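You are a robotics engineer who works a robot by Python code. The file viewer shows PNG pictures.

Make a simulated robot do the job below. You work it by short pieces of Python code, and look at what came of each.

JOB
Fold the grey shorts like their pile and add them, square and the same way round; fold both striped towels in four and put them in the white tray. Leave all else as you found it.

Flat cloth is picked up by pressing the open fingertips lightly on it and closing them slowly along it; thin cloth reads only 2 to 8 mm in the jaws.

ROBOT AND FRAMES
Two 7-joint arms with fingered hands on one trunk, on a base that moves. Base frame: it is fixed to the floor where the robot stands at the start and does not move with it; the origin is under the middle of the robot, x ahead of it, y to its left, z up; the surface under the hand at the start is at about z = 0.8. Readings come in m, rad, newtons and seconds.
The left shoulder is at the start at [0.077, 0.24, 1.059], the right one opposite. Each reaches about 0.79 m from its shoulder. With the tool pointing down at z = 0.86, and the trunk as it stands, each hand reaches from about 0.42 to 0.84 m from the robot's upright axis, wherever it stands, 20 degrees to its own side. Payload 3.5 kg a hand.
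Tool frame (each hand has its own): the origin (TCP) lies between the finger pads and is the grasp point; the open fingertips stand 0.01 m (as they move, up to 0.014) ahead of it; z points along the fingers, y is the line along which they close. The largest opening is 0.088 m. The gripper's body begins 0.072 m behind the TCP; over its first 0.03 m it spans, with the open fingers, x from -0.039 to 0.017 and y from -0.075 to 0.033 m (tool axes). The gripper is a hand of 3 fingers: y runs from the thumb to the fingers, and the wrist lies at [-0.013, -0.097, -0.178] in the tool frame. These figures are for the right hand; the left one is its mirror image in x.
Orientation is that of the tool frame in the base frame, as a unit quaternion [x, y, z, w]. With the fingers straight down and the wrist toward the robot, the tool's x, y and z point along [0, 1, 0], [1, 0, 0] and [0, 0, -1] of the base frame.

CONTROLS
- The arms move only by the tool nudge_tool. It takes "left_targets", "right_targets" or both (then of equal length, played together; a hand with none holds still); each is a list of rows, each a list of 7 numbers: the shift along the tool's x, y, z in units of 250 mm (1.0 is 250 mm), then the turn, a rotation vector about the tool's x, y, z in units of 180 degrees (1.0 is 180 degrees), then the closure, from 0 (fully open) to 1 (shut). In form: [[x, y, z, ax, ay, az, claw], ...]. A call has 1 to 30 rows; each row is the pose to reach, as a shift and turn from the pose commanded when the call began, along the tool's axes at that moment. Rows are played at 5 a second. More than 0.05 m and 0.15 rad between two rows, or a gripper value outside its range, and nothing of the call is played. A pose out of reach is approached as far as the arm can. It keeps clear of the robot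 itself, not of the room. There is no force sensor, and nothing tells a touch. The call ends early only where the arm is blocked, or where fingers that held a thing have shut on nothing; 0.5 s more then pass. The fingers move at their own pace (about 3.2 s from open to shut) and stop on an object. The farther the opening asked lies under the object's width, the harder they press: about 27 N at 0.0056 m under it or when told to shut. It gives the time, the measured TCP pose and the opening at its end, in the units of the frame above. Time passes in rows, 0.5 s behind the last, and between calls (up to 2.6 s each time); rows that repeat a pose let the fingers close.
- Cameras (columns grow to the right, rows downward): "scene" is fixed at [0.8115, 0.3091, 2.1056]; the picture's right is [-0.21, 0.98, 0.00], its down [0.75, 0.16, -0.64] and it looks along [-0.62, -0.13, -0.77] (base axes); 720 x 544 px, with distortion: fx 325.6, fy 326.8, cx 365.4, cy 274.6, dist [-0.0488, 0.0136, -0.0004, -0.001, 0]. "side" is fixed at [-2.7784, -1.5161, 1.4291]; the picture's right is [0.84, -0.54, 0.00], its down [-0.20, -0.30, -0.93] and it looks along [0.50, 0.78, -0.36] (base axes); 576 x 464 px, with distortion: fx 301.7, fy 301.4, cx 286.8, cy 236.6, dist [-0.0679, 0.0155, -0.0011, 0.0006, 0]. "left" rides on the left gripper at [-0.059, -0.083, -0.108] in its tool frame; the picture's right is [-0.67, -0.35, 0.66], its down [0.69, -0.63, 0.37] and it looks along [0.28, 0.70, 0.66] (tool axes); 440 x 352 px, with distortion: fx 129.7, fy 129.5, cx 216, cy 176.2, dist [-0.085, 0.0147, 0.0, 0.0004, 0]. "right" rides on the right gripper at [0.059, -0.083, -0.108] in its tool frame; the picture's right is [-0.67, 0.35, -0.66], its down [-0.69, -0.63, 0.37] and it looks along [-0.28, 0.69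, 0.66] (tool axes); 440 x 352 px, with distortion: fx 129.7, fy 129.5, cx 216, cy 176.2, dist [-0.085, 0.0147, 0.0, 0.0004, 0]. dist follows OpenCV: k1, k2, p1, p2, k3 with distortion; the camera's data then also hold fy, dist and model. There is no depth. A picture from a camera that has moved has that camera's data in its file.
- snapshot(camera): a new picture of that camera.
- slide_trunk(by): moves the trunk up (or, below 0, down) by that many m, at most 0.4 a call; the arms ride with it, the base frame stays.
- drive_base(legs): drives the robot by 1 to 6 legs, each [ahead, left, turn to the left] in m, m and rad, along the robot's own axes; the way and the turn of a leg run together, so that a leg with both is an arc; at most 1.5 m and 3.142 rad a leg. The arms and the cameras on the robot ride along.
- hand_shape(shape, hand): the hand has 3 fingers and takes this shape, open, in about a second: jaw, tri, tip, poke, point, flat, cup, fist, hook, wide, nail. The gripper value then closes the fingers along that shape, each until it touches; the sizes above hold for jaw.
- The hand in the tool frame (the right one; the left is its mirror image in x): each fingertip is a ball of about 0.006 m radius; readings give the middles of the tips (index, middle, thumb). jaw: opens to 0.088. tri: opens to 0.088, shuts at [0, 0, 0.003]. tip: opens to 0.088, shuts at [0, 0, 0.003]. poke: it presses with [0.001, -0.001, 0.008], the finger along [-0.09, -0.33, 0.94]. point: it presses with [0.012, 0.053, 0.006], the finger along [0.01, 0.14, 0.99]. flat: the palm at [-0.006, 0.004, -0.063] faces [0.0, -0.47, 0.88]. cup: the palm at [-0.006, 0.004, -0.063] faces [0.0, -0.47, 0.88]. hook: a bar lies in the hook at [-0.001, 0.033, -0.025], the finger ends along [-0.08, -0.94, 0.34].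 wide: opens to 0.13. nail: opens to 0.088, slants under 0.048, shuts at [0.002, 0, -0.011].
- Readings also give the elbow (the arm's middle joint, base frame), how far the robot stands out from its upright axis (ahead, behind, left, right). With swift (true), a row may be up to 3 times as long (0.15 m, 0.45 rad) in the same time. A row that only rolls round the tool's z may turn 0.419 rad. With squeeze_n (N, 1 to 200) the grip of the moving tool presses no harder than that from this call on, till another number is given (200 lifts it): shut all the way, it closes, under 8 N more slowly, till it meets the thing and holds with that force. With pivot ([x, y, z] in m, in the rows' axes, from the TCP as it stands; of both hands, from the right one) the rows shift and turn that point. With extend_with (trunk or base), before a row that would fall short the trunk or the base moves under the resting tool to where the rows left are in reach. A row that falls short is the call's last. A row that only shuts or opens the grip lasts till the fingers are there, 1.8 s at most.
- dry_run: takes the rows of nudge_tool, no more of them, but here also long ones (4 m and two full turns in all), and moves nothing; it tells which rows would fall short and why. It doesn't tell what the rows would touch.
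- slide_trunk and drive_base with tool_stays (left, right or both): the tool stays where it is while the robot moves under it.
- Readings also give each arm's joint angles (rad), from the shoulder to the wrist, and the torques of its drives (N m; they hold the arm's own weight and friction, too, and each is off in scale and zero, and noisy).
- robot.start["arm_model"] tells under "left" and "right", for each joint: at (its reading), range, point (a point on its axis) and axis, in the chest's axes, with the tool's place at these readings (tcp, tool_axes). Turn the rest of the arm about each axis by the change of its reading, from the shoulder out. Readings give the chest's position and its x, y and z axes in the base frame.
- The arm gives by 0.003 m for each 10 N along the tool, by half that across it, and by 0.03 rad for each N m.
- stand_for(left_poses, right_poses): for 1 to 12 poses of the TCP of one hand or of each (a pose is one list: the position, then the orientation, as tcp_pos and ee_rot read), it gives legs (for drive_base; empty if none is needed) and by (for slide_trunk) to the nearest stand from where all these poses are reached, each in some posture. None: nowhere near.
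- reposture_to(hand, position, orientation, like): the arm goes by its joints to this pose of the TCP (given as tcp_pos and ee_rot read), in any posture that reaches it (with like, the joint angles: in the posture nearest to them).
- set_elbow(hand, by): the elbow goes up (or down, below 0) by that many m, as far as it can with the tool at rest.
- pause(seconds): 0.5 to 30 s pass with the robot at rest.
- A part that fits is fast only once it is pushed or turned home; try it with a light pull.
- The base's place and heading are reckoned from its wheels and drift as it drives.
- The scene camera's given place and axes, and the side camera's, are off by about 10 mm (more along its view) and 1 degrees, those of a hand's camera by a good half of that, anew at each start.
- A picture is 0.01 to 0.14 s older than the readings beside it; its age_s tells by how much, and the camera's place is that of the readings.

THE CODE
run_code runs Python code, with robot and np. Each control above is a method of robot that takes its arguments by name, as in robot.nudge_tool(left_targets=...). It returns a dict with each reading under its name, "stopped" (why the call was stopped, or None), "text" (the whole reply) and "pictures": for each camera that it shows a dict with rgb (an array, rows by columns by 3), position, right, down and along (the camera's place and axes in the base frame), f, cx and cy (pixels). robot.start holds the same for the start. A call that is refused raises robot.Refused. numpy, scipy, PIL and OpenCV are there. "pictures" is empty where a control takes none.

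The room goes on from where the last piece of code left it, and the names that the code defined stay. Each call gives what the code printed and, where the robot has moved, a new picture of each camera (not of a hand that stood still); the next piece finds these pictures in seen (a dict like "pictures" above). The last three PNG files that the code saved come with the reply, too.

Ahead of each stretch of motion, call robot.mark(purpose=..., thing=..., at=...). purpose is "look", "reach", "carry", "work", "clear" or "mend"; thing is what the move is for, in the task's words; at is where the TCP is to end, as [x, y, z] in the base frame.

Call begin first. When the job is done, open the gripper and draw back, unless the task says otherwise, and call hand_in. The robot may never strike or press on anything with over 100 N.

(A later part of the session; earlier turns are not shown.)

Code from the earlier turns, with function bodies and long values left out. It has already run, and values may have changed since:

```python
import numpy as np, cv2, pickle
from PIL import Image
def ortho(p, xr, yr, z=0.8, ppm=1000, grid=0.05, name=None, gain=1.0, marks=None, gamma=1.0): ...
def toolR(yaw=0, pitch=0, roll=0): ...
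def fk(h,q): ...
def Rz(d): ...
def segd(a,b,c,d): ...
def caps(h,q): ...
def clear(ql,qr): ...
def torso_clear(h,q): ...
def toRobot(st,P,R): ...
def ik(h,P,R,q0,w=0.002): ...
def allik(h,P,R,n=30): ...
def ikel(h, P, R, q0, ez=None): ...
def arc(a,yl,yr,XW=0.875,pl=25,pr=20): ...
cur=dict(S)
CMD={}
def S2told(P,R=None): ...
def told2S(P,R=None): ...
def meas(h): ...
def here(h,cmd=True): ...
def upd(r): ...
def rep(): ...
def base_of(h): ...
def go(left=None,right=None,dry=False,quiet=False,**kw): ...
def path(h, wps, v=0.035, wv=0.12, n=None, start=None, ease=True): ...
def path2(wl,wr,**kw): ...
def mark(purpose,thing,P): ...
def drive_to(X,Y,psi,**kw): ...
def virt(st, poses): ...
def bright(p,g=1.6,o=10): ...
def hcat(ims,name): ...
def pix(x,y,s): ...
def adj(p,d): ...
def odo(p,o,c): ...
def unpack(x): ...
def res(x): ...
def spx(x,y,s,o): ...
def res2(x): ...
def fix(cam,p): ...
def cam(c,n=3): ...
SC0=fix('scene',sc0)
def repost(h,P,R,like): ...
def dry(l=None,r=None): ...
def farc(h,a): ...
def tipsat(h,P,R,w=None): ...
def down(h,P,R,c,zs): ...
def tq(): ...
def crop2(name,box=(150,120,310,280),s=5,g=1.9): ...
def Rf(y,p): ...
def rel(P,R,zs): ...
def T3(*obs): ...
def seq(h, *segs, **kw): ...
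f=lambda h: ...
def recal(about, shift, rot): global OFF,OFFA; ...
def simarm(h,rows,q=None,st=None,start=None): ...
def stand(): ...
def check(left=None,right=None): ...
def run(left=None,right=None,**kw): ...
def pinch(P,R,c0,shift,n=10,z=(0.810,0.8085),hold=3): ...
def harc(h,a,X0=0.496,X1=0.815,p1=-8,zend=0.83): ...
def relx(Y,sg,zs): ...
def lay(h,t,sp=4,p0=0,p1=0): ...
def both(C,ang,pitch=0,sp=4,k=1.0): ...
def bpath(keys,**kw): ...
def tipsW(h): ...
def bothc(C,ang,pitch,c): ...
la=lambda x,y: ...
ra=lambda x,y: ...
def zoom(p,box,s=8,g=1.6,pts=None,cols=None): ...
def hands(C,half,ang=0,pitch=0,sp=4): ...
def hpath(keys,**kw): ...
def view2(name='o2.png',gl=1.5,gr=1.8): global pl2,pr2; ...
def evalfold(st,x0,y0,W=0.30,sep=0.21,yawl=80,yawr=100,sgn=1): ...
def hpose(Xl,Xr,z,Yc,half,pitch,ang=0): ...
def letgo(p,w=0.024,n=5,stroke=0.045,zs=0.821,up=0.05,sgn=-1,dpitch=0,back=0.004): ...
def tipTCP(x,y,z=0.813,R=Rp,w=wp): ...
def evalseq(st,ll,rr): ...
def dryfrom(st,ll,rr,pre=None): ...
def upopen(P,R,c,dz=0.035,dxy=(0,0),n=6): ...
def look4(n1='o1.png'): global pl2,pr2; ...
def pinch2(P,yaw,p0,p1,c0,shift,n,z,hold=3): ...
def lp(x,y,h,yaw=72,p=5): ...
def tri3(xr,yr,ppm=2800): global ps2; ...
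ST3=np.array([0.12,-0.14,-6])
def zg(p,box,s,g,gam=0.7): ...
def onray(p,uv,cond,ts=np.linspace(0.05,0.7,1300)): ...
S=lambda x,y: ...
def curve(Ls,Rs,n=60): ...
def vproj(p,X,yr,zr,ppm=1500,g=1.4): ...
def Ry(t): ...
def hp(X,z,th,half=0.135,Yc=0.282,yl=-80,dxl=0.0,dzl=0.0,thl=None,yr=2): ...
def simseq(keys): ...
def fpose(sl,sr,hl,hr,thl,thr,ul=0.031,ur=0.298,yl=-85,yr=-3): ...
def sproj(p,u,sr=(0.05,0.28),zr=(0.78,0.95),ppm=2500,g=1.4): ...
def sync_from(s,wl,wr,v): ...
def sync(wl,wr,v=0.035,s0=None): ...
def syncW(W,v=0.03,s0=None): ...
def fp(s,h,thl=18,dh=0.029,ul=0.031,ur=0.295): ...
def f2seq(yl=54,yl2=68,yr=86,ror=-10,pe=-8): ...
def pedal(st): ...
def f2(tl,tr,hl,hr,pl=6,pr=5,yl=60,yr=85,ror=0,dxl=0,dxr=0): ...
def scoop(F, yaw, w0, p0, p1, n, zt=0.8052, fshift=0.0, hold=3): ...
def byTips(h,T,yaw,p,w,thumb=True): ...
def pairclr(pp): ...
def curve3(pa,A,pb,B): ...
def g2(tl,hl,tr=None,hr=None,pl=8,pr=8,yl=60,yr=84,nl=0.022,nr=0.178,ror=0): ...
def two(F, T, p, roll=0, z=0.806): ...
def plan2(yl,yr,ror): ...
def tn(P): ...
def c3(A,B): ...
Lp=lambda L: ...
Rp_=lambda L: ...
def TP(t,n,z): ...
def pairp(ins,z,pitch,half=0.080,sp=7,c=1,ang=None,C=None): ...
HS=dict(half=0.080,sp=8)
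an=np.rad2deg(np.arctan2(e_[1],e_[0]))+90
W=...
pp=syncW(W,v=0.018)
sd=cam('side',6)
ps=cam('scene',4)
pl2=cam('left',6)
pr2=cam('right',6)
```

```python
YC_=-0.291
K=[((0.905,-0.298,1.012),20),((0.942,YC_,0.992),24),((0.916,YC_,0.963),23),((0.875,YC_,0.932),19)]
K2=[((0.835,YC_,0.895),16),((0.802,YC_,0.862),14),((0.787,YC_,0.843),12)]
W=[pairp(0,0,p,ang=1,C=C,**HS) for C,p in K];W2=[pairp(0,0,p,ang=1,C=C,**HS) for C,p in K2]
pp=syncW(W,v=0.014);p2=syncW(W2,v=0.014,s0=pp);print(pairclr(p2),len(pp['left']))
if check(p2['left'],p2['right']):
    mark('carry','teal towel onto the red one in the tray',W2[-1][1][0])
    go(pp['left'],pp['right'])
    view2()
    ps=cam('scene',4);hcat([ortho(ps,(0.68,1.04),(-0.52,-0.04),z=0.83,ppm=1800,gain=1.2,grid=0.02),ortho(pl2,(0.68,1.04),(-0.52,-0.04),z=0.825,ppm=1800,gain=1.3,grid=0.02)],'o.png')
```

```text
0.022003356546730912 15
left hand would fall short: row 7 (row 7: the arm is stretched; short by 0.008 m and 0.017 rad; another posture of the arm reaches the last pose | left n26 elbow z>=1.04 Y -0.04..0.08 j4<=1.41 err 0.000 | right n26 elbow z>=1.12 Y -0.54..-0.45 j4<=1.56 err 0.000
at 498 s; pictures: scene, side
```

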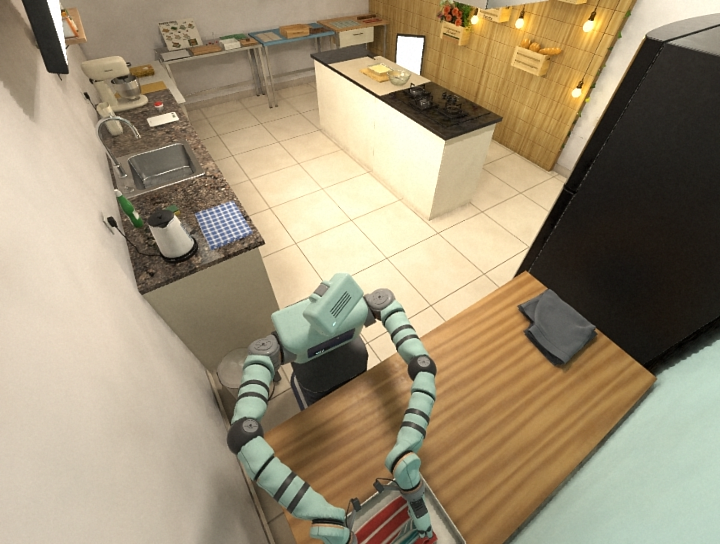

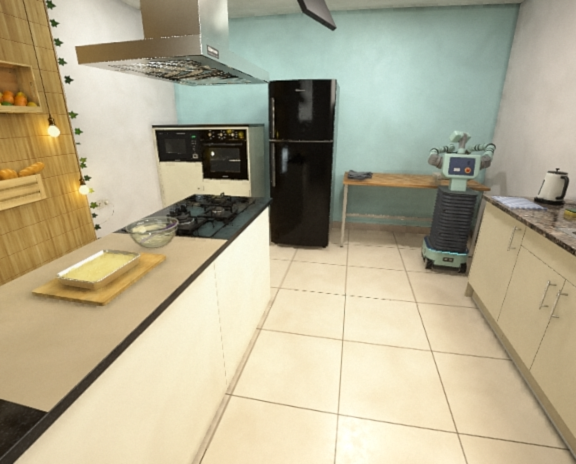

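```python
K=[((0.905,-0.298,1.010),24),((0.940,YC_,0.990),31),((0.916,YC_,0.963),28),((0.875,YC_,0.932),22)]
K2=[((0.835,YC_,0.895),17),((0.802,YC_,0.862),14),((0.787,YC_,0.843),12)]
W=[pairp(0,0,p,ang=1,C=C,**HS) for C,p in K];W2=[pairp(0,0,p,ang=1,C=C,**HS) for C,p in K2]
pp=syncW(W,v=0.014);p2=syncW(W2,v=0.014,s0=pp);print(pairclr(p2),len(pp['left']))
if check(p2['left'],p2['right']):
    mark('carry','teal towel onto the red one in the tray',W2[-1][1][0])
    go(pp['left'],pp['right'])
    view2()
    ps=cam('scene',4);hcat([ortho(ps,(0.68,1.04),(-0.52,-0.04),z=0.83,ppm=1800,gain=1.2,grid=0.02),ortho(pl2,(0.68,1.04),(-0.52,-0.04),z=0.825,ppm=1800,gain=1.3,grid=0.02)],'o.png')
```

```text
0.02200339642603885 15
every row is in reach | left n26 elbow z>=1.04 Y 0.01..0.08 j4<=1.41 err 0.000 | right n26 elbow z>=1.14 Y -0.55..-0.47 j4<=1.56 err 0.000
t 501.9 stopped None stand [ 0.121 -0.144 -5.257] chest z 1.0676
left [ 0.8733 -0.2103  0.9318] w 0.0058 cmd-meas [ 0.3 -0.8  0.2] rot 0.004 yaw -7 z [ 0.37 -0.04 -0.93] q [ 1.77  0.48 -1.32  1.08  0.96 -1.18  1.58] elbow [0.55 0.06 1.08]
right [ 0.8762 -0.3705  0.9317] w 0.0045 cmd-meas [ 0.1 -0.4  0.3] rot 0.005 yaw 9 z [ 0.37  0.06 -0.93] q [ 2.    0.87 -1.97  1.21  1.16 -0.39  1.26] elbow [ 0.47 -0.51  1.16]
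at 502 s; pictures: scene, right, left, side, o2.png, o.png
```

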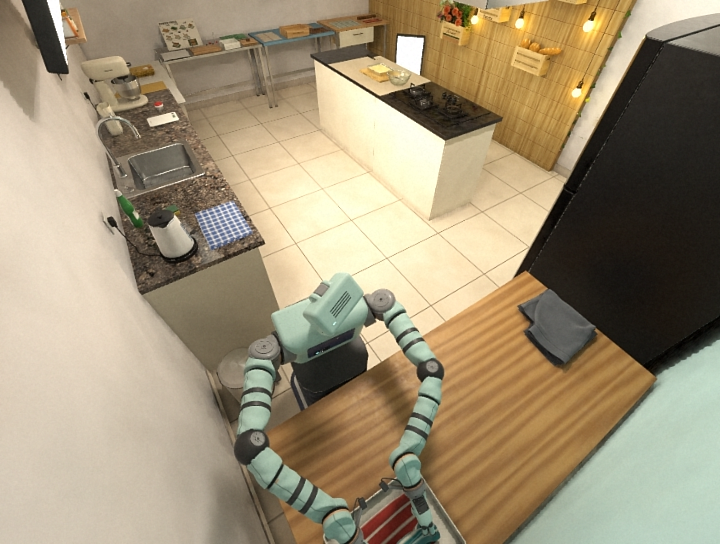

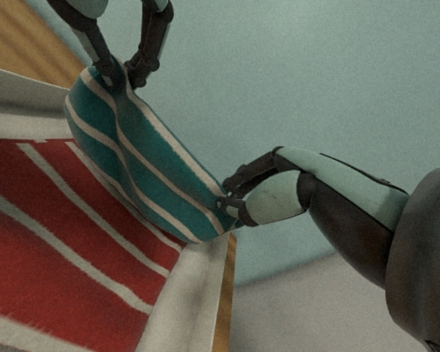

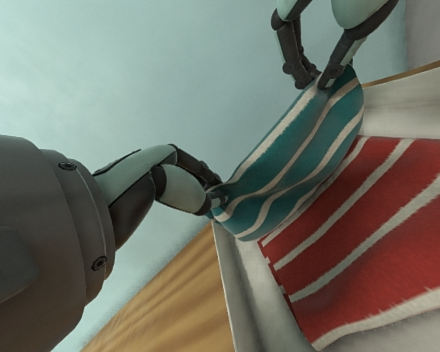

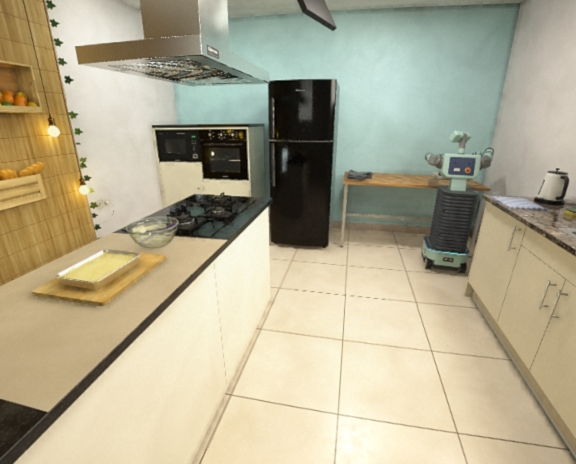

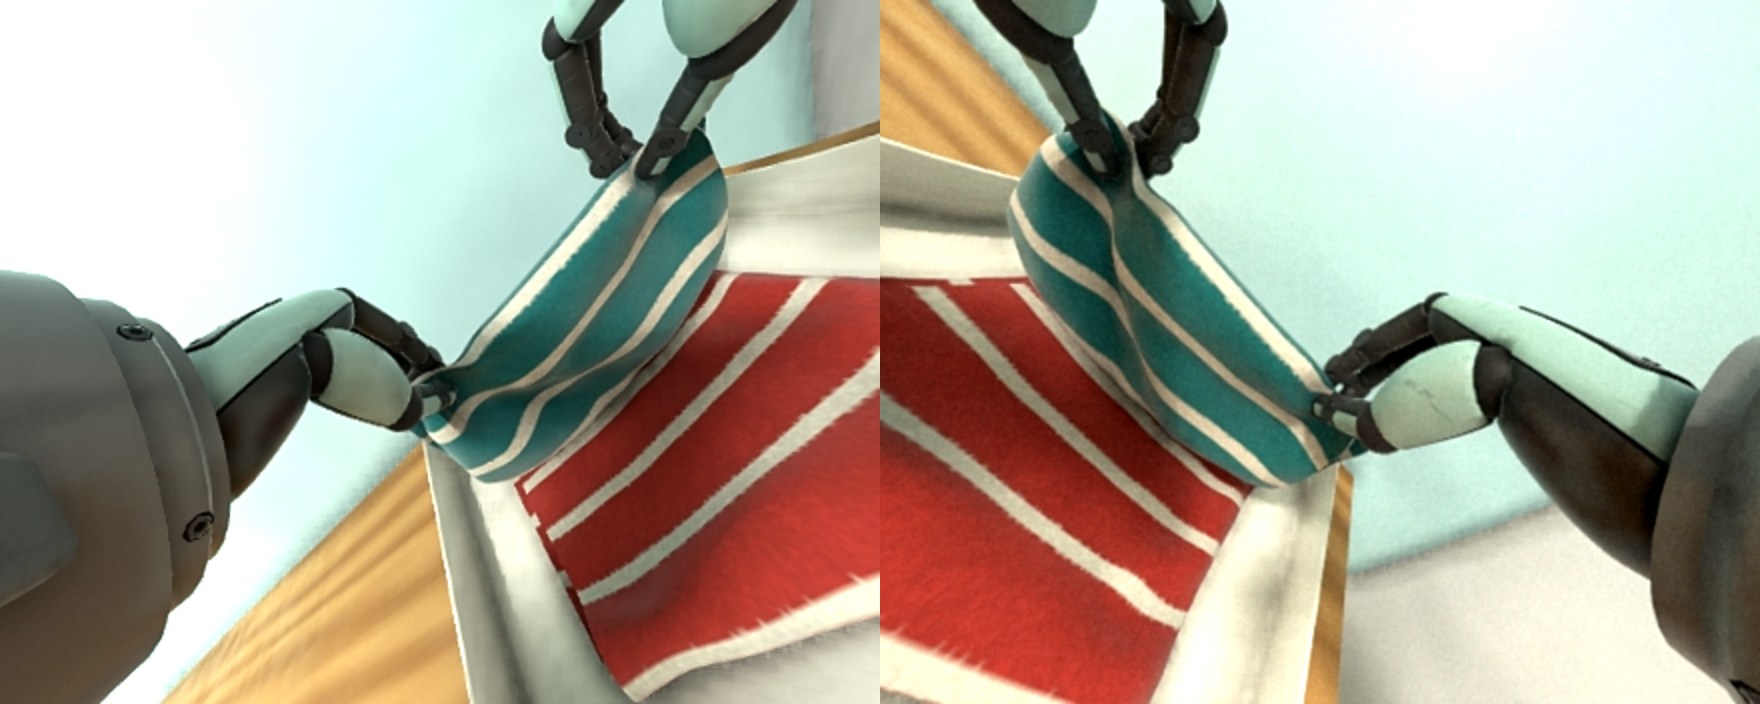

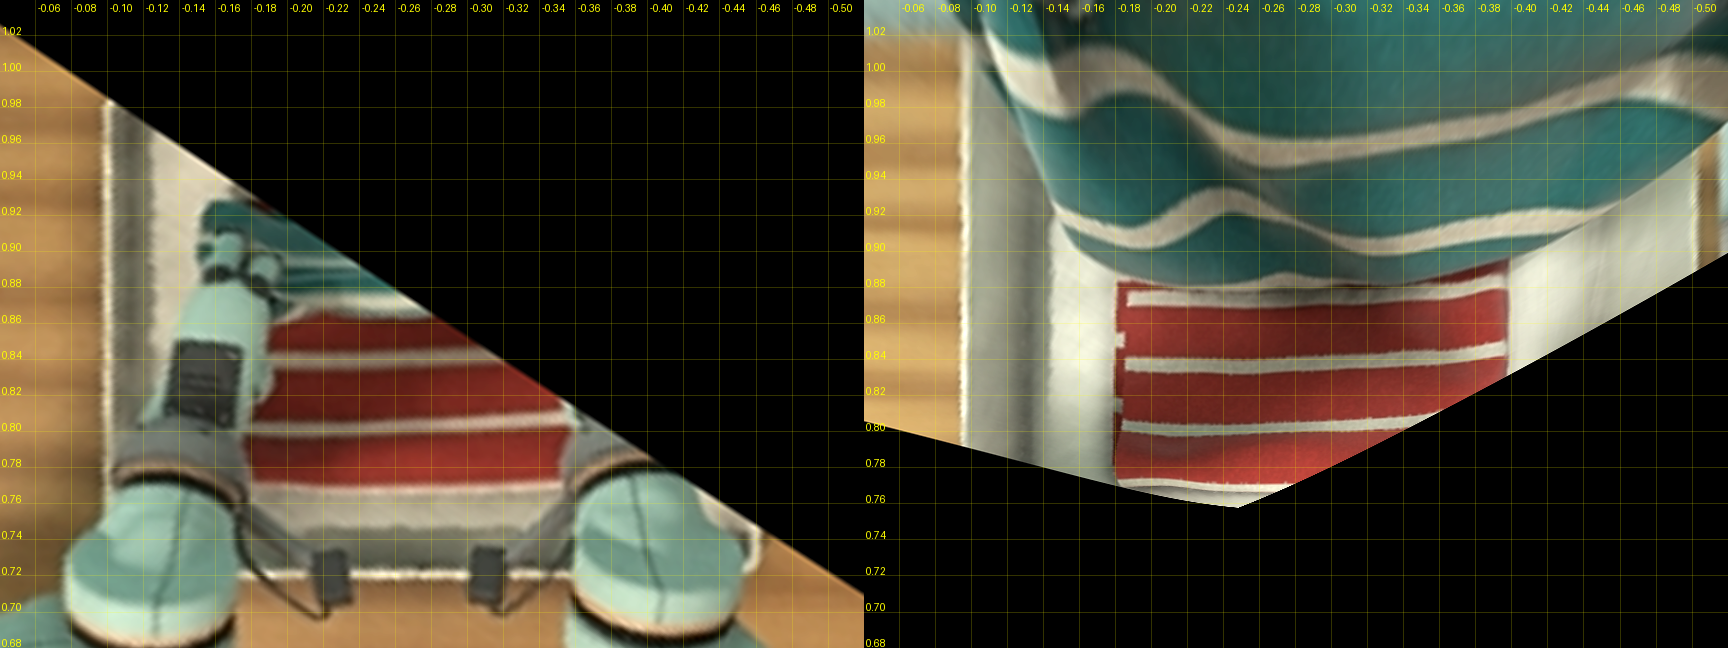

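```python
K2=[((0.835,-0.293,0.895),17),((0.802,-0.295,0.862),14),((0.786,-0.295,0.846),12)]
W2=[pairp(0,0,p,ang=1,C=C,**HS) for C,p in K2]
pp=syncW(W2,v=0.013);print(pairclr(pp),len(pp['left']))
mark('carry','teal towel onto the red one in the tray',W2[-1][1][0])
run(pp['left'],pp['right'])
view2()
ps=cam('scene',4);hcat([ortho(ps,(0.68,1.04),(-0.52,-0.04),z=0.835,ppm=1800,gain=1.2,grid=0.02),ortho(pl2,(0.68,1.04),(-0.52,-0.04),z=0.835,ppm=1800,gain=1.3,grid=0.02)],'o.png')
```

```text
0.02200340941555959 11
every row is in reach | left n11 elbow z>=1.04 Y 0.06..0.08 j4<=1.40 err 0.000 | right n11 elbow z>=1.14 Y -0.56..-0.52 j4<=1.57 err 0.000
t 505.3 stopped None stand [ 0.121 -0.145 -5.257] chest z 1.0667
left [ 0.7849 -0.215   0.8464] w 0.0058 cmd-meas [-0.3  0.  -0.4] rot 0.004 yaw -7 z [ 0.21 -0.03 -0.98] q [ 1.66  0.52 -1.36  1.39  1.04 -1.41  1.81] elbow [0.55 0.08 1.04]
right [ 0.7874 -0.3753  0.8458] w 0.0046 cmd-meas [-0.   0.3  0.2] rot 0.003 yaw 9 z [ 0.2   0.03 -0.98] q [ 1.93  1.   -1.96  1.56  1.   -0.56  1.51] elbow [ 0.45 -0.55  1.14]
at 505 s; pictures: scene, right, left, side, o2.png, o.png
```

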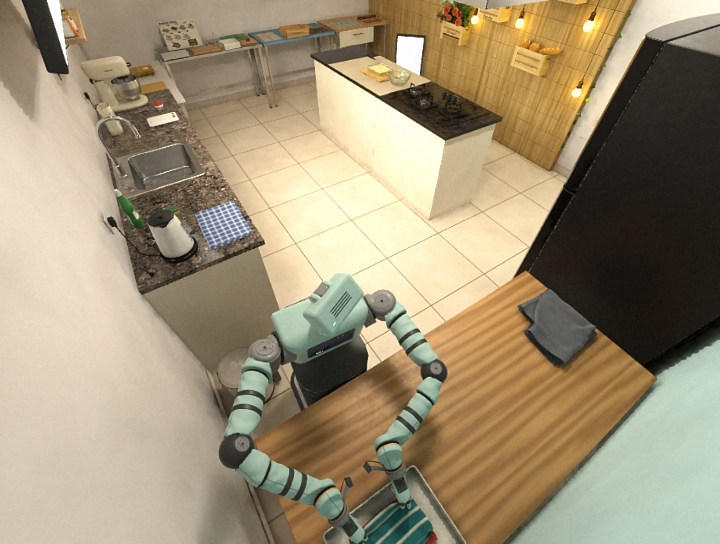

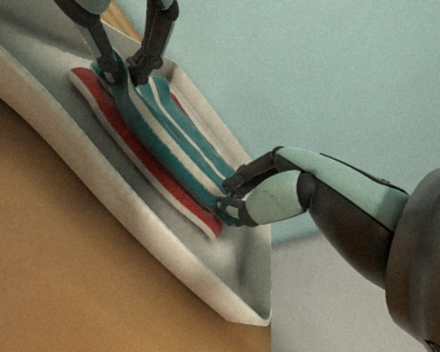

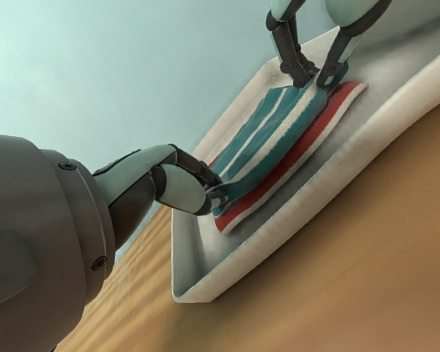

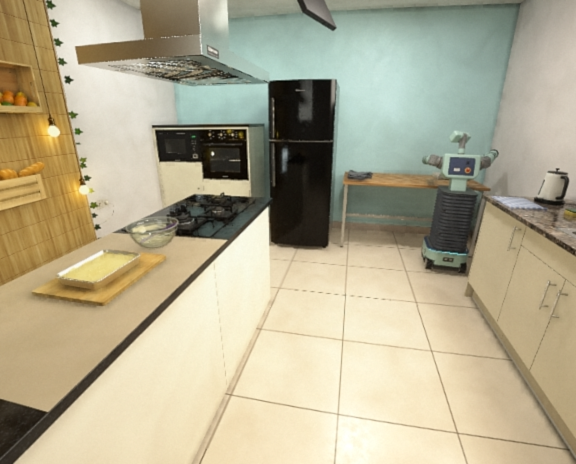

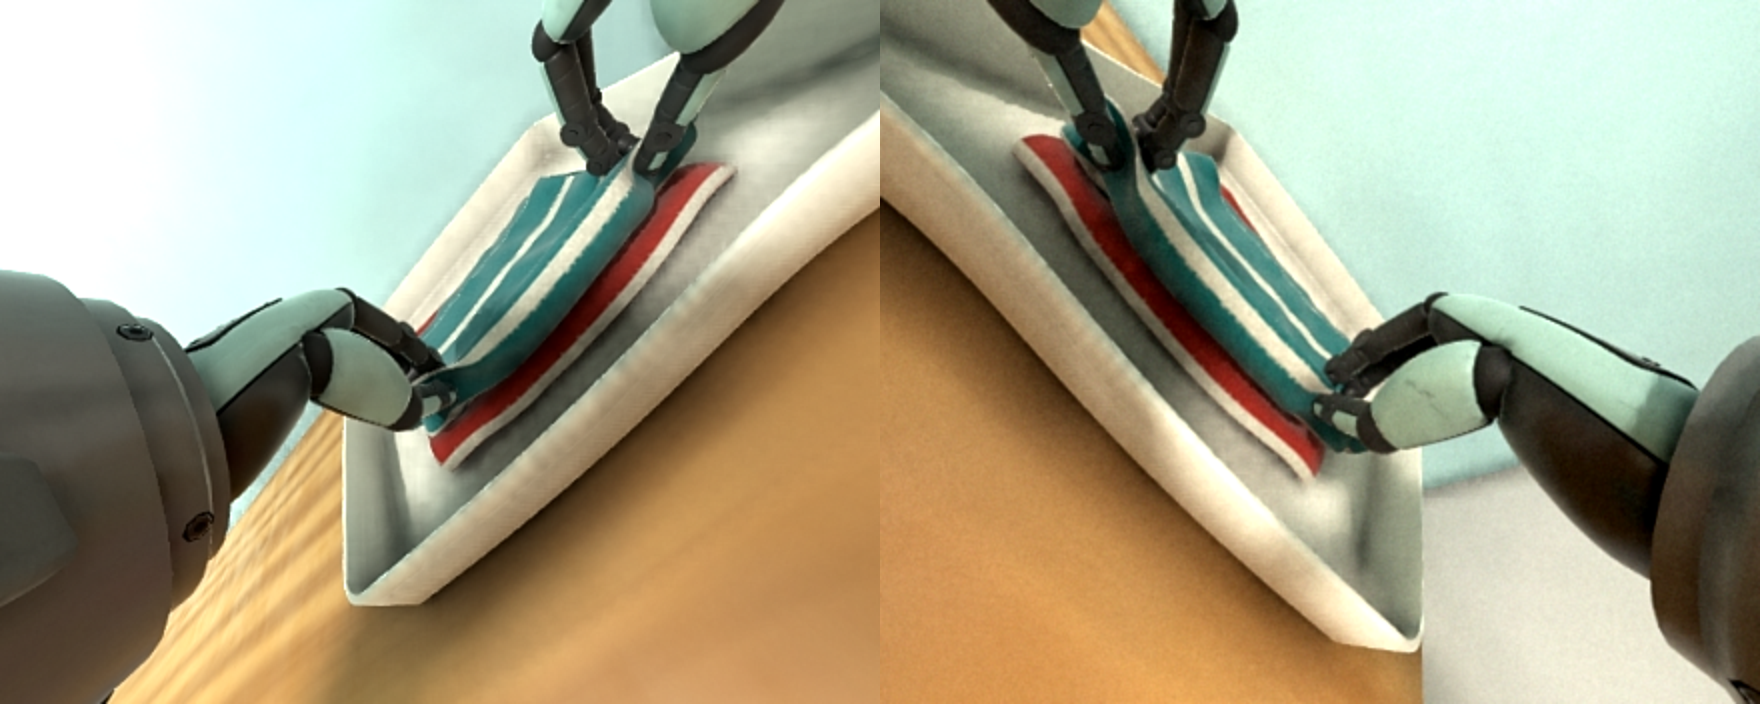

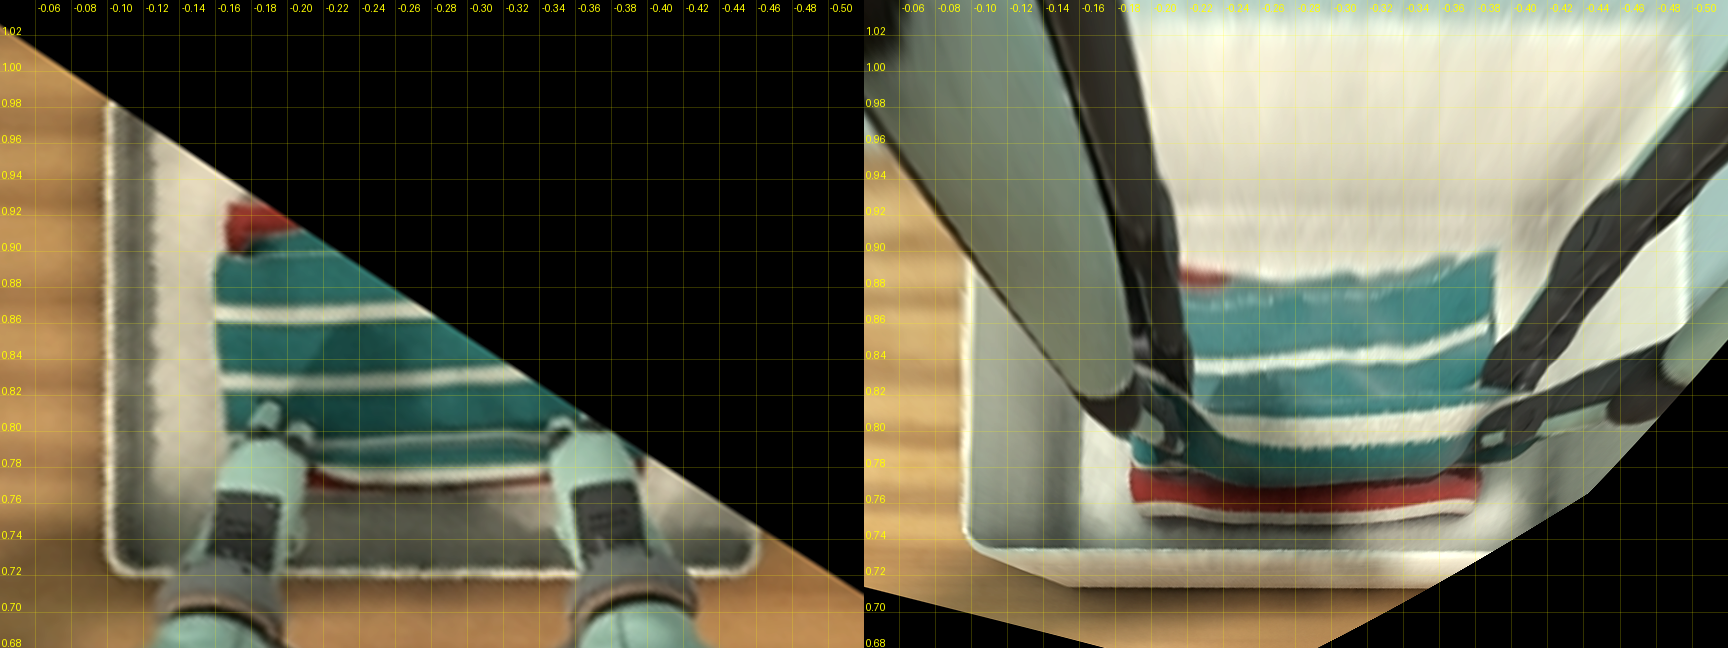

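```python
pp={}
for h in ('left','right'):
    P,R=here(h);yw=np.rad2deg(np.arctan2(R[1,1],R[0,1]));dd_=Rz(yw)@np.array([1,0,0.]);o_=[]
    for i in range(1,7):
        t=i/6;o_.append((P-dd_*0.016*t+[0,0,0.004*t],toolR(yw,12-10*t),1-0.032/0.088*t))
    Q=o_[-1][0];cc=o_[-1][2]
    o_+=path(h,[(Q-dd_*0.011+[0,0,0.008],toolR(yw,1),cc),(Q-dd_*0.018+[0,0,0.035],toolR(yw,2),cc-0.05),(Q-dd_*0.02+[0,0.012 if h=='right' else 0.02,0.10],toolR(yw,0),cc-0.25)],v=0.018,start=o_[-1])
    pp[h]=o_
n=min(len(pp['left']),len(pp['right']));print(len(pp['left']),len(pp['right']),pairclr(pp))
mark('clear','teal towel',pp['right'][-1][0])
run(pp['left'],pp['right'])
view2()
ps=cam('scene',4);hcat([ortho(ps,(0.68,1.04),(-0.52,-0.04),z=0.835,ppm=1300,gain=1.2,grid=0.02),ortho(pl2,(0.68,1.04),(-0.52,-0.04),z=0.835,ppm=1300,gain=1.3,grid=0.02),ortho(pr2,(0.68,1.04),(-0.52,-0.04),z=0.835,ppm=1300,gain=1.8,grid=0.02)],'o.png')
```

```text
14 13 0.021741815372264578
every row is in reach | left n14 elbow z>=1.04 Y 0.07..0.10 j4<=1.48 err 0.000 | right n13 elbow z>=1.14 Y -0.55..-0.54 j4<=1.62 err 0.000
t 508.6 stopped None stand [ 0.121 -0.144 -5.257] chest z 1.0666
left [ 0.749  -0.1903  0.9503] w 0.0539 cmd-meas [-0.2 -0.3 -0.3] rot 0.003 yaw -7 z [ 0.  0. -1.] q [ 1.83  0.66 -1.25  1.48  1.57 -1.67  1.72] elbow [0.55 0.1  1.11]
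right [ 0.752  -0.3679  0.9495] w 0.0533 cmd-meas [-0.1 -0.7  0.5] rot 0.007 yaw 9 z [ 0.01  0.   -1.  ] q [ 2.26  1.05 -2.06  1.59  1.82 -0.77  1.  ] elbow [ 0.42 -0.54  1.22]
at 509 s; pictures: scene, right, left, side, o2.png, o.png
```

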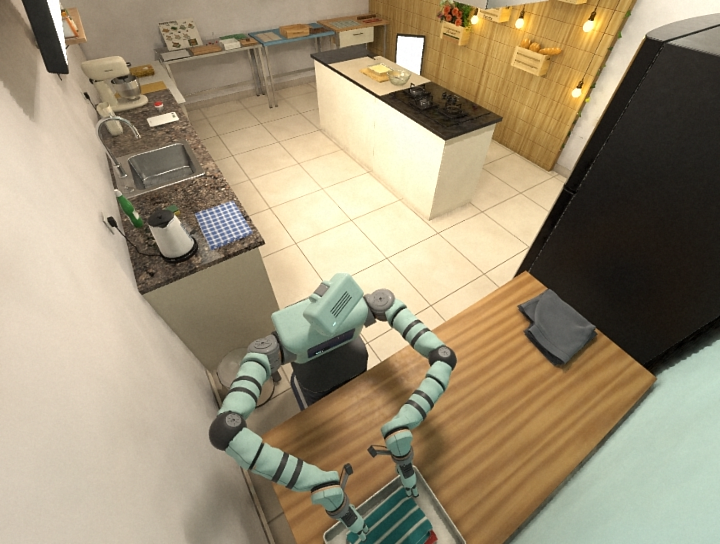

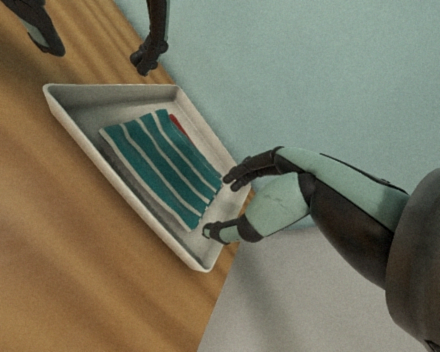

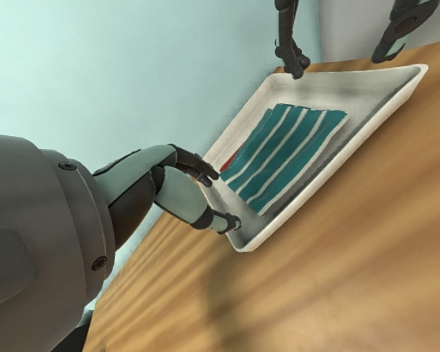

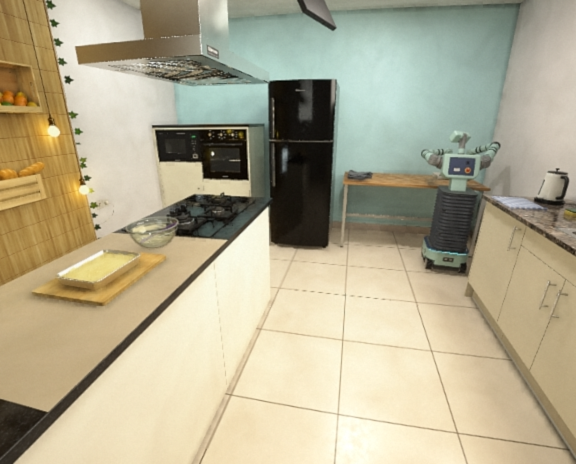

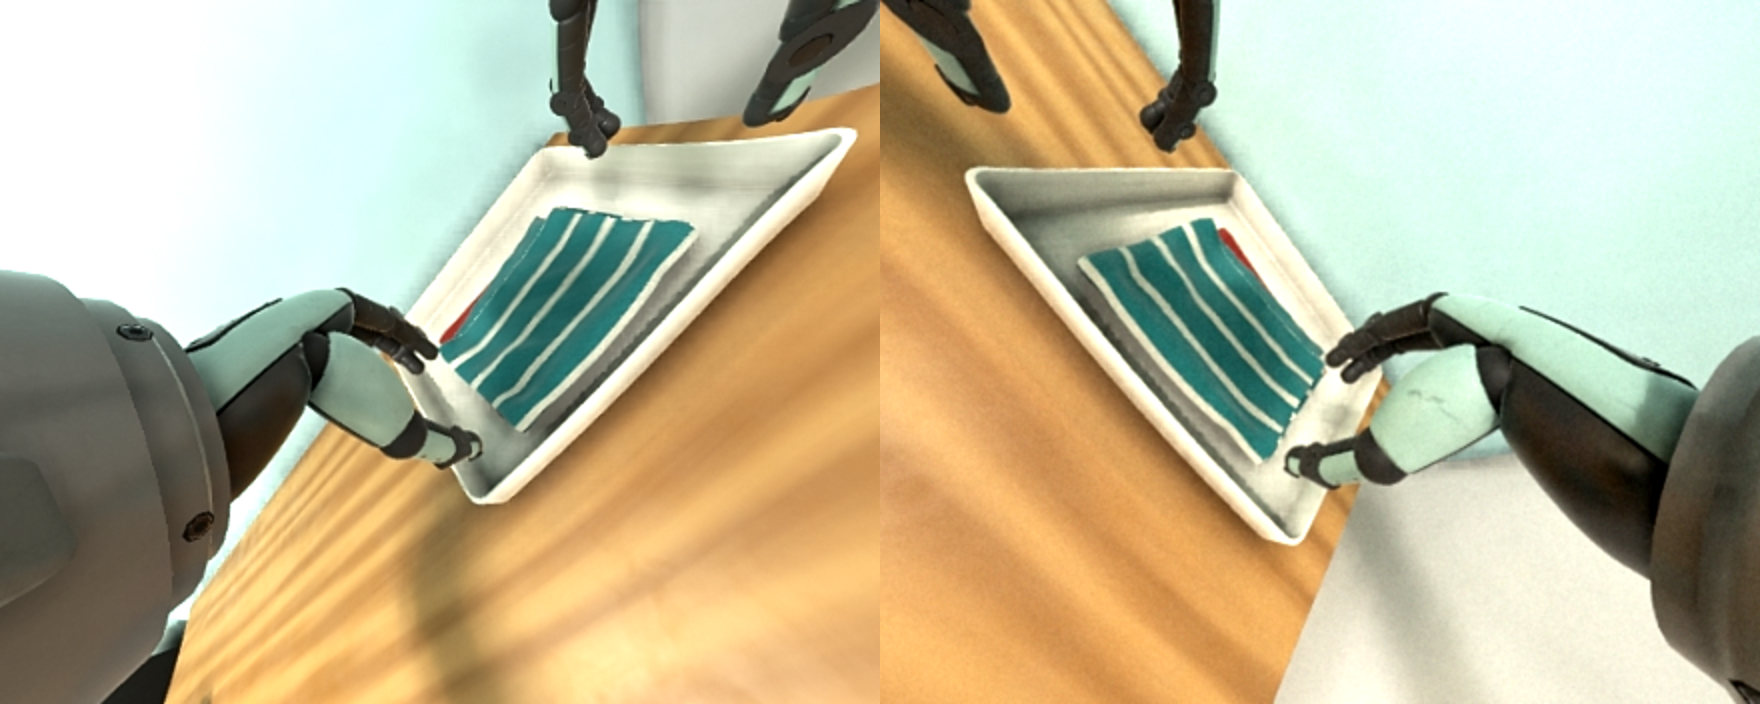

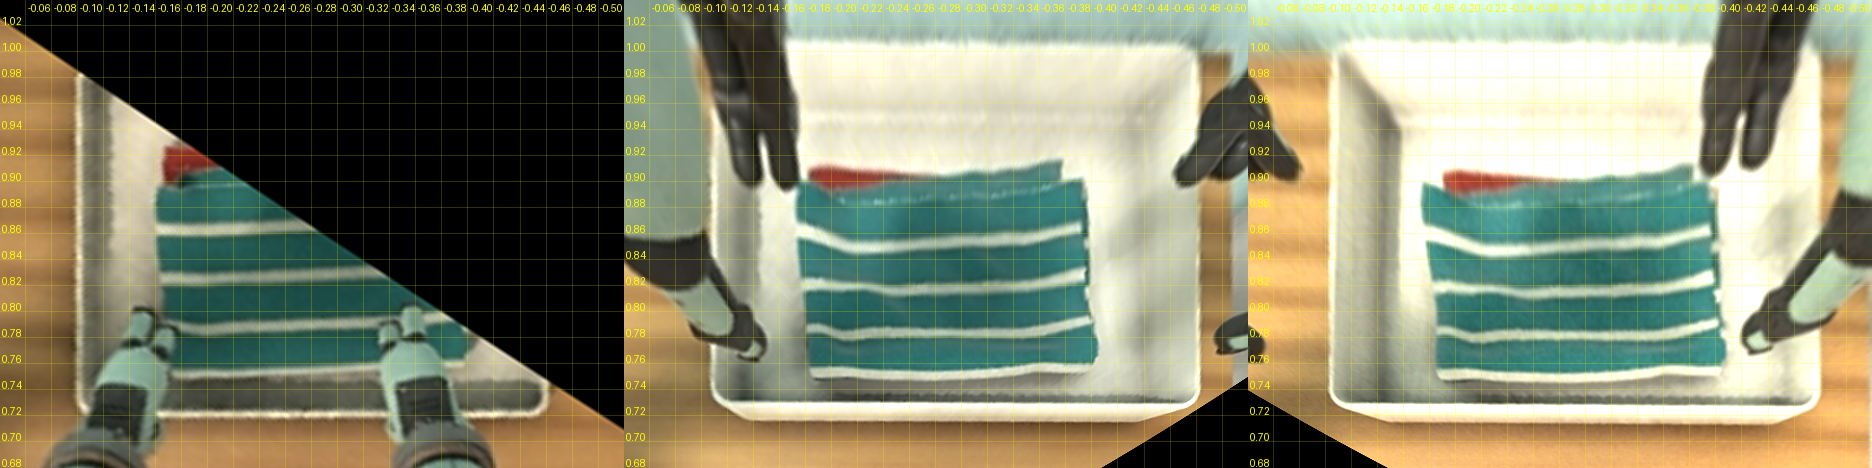

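```python
wl=[(np.array([0.69,-0.12,0.99]),toolR(-6,3),0.1),(np.array([0.62,-0.03,1.01]),toolR(-5,5),0.0)]
wr=[(np.array([0.70,-0.32,0.99]),toolR(10,3),0.1),(np.array([0.635,-0.255,1.01]),toolR(12,5),0.0)]
pp=sync(wl,wr,v=0.025);print(len(pp['left']),pairclr(pp))
mark('clear','white tray',wr[-1][0])
run(pp['left'],pp['right'])
ps=cam('scene',6)
ortho(ps,(0.3,1.08),(-0.58,1.0),z=0.82,ppm=1000,gain=1.25,name='o.png')
hcat([Image.fromarray(SC0['rgb']),Image.fromarray(ps['rgb'])],'cmp.png')
hcat([ortho(SC0,(0.42,0.88),(0.56,1.0),z=0.835,ppm=1800,gain=1.7,grid=0.02),ortho(ps,(0.42,0.88),(0.56,1.0),z=0.845,ppm=1800,gain=1.7,grid=0.02)],'pile.png')
```

```text
10 0.036951345290724066
every row is in reach | left n10 elbow z>=1.11 Y 0.11..0.28 j4<=2.31 err 0.000 | right n10 elbow z>=1.22 Y -0.54..-0.52 j4<=2.07 err 0.000
t 511.3 stopped None stand [ 0.12  -0.144 -5.257] chest z 1.067
left [ 0.6196 -0.0293  1.0104] w 0.0813 cmd-meas [ 0.4 -0.7 -0.4] rot 0.005 yaw -5 z [ 0.09 -0.01 -1.  ] q [ 1.86  1.34 -1.17  2.31  1.78 -1.78  2.  ] elbow [0.46 0.28 1.17]
right [ 0.6343 -0.2544  1.0096] w 0.0861 cmd-meas [ 0.7 -0.6  0.4] rot 0.005 yaw 12 z [ 0.08  0.01 -1.  ] q [ 2.6   1.02 -2.09  2.07  1.63 -0.9   1.63] elbow [ 0.38 -0.51  1.3 ]
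at 512 s; pictures: scene, right, left, side, o.png, cmp.png, pile.png
```

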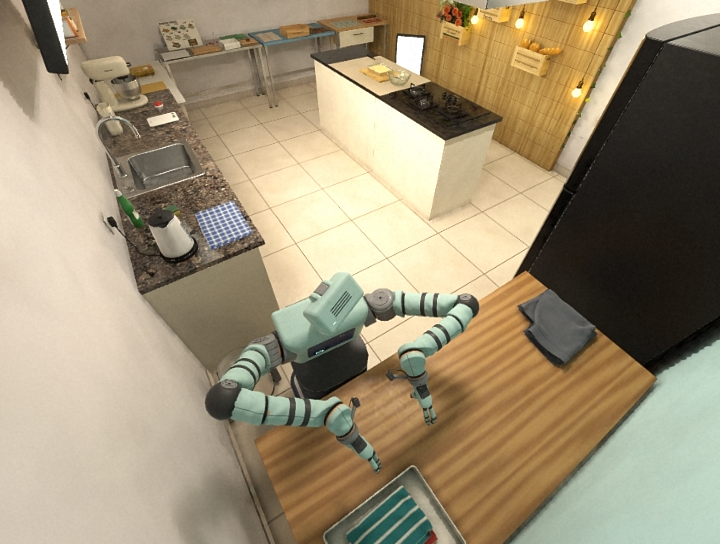

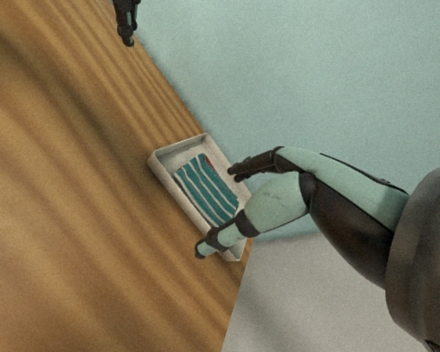

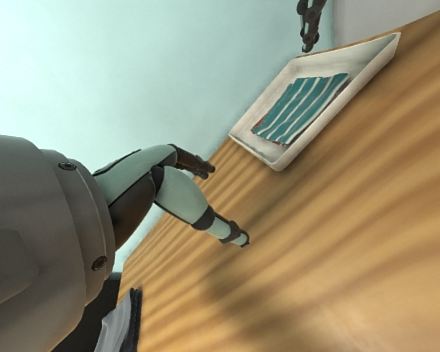

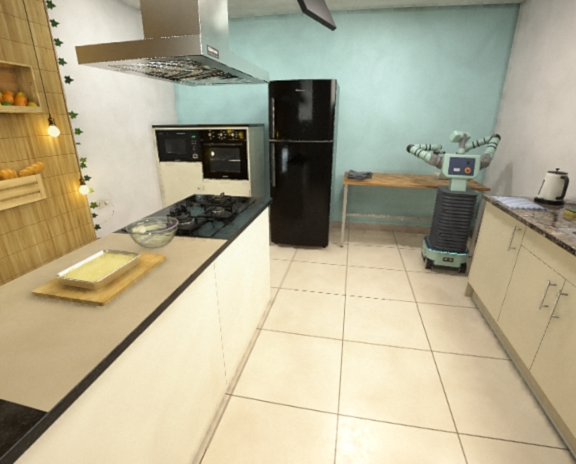

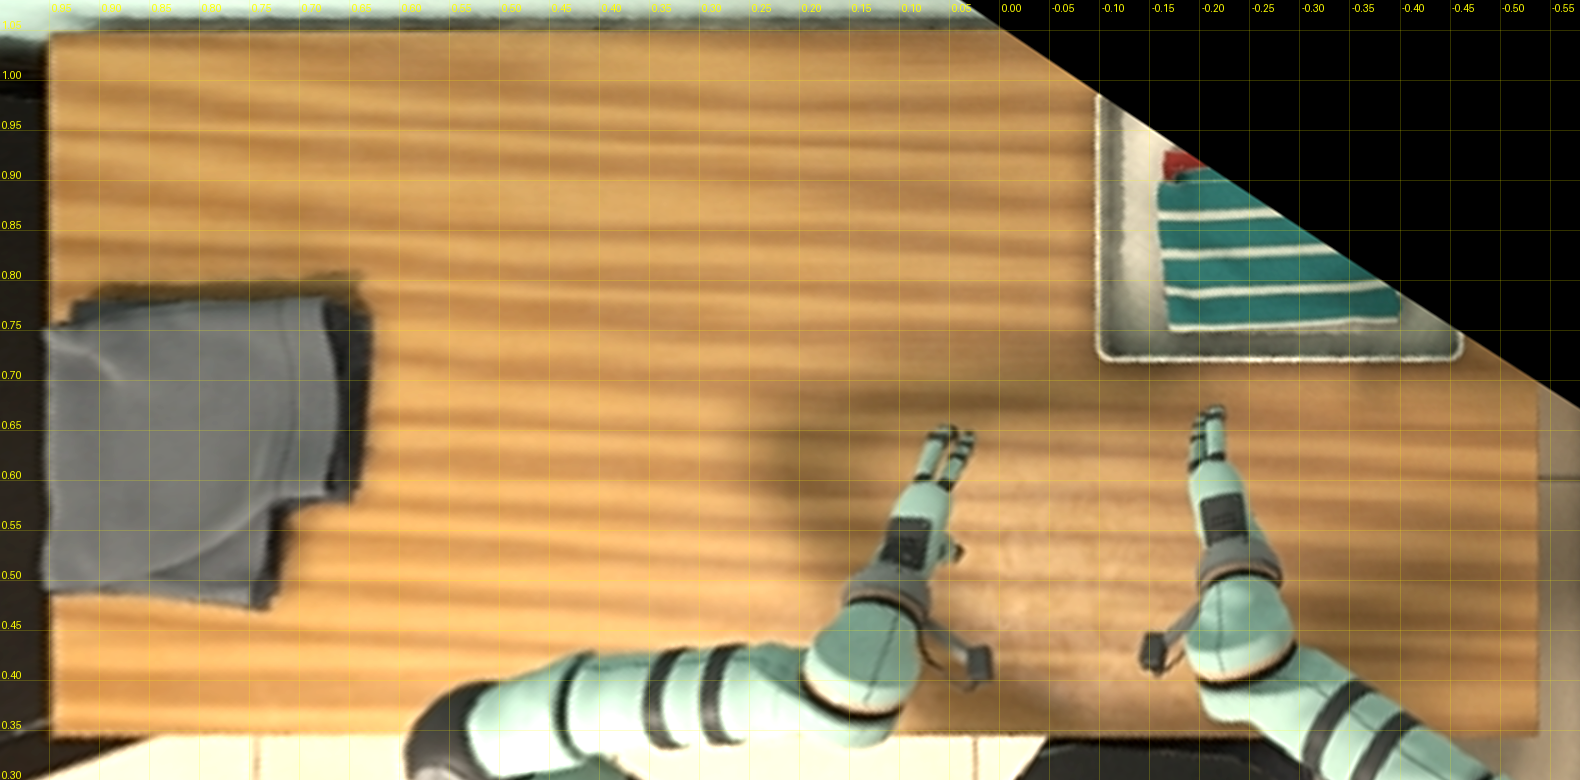

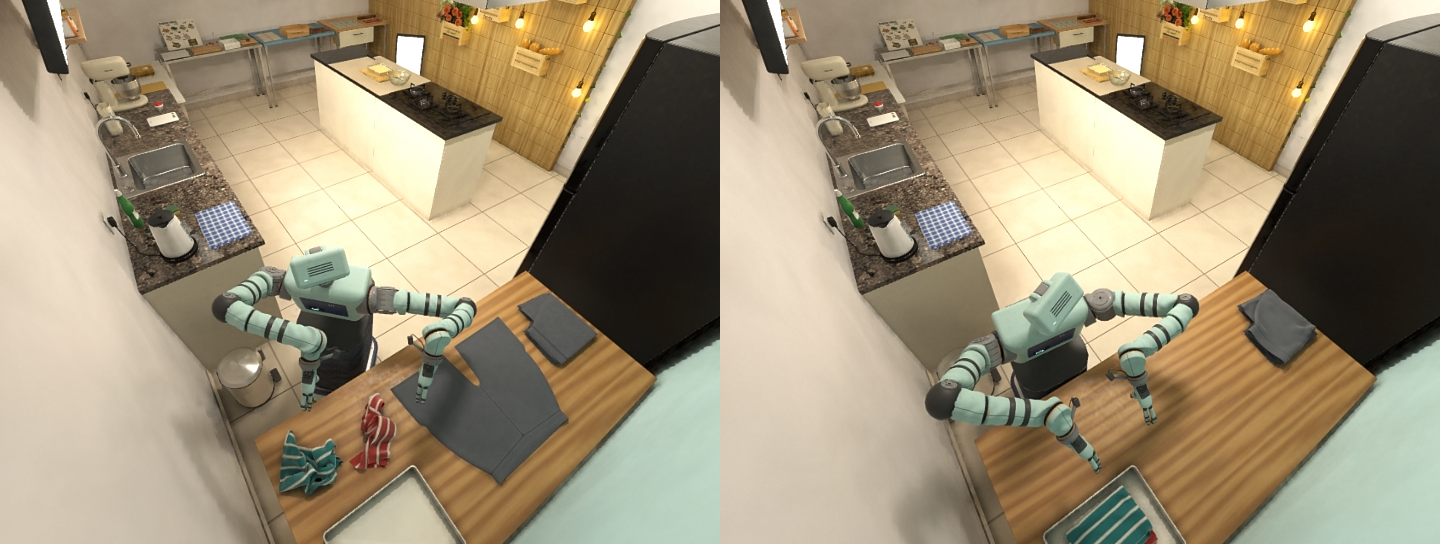

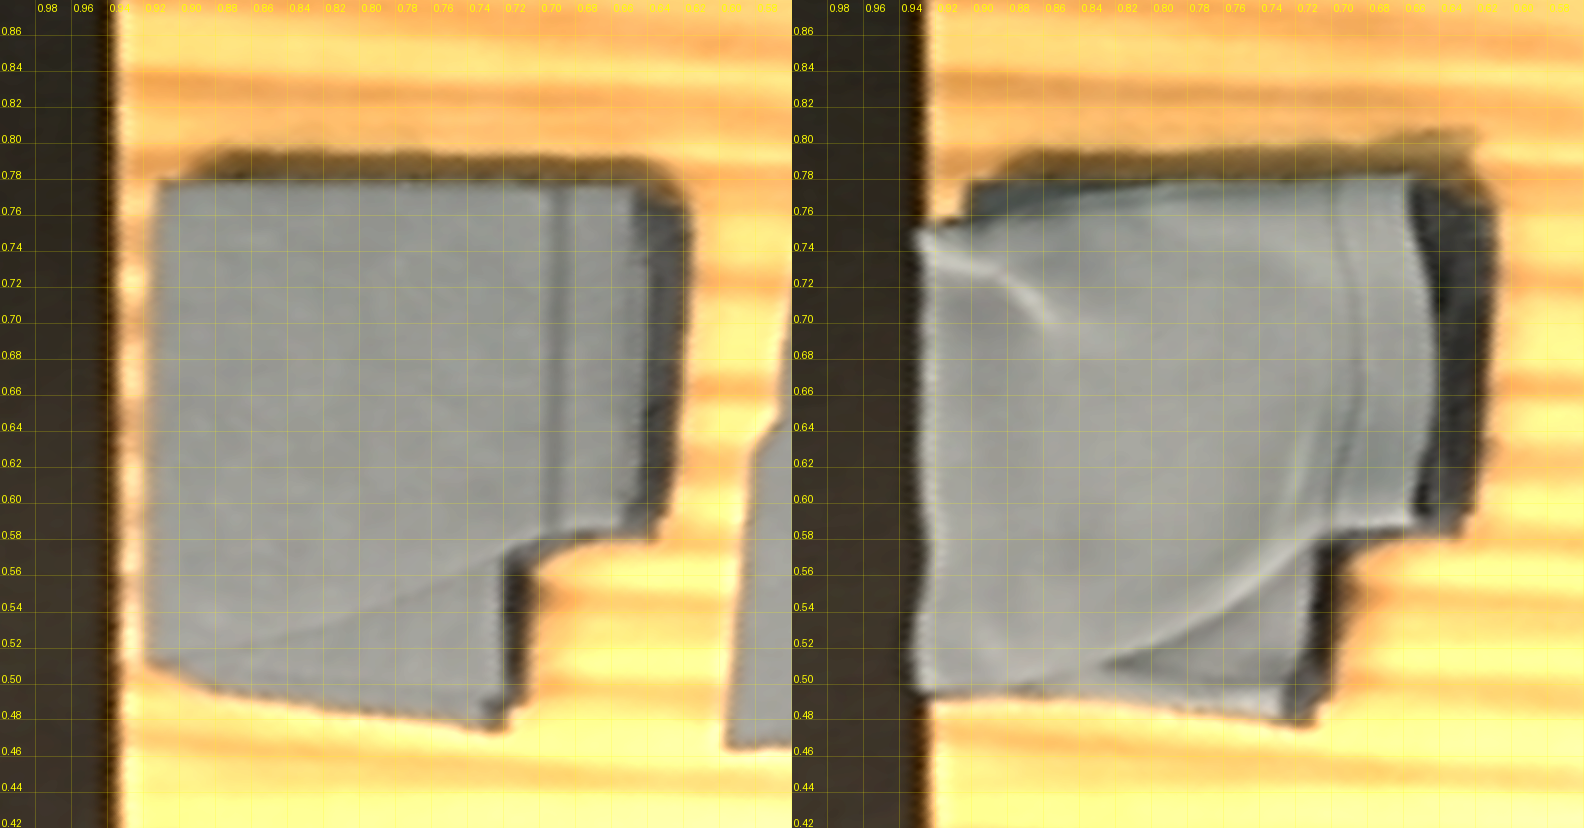

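```python
hcat([zg(SC0,(190,320,320,440),6,1.2),zg(ps,(190,320,320,440),6,1.2)],'bin.png')
hcat([zg(SC0,(310,450,480,544),5,1.1),zg(ps,(310,450,480,544),5,1.1)],'tray.png')
print(cur['left_width'],cur['right_width'])
```

```text
0.0813 0.0861
at 512 s; pictures: bin.png, tray.png
```

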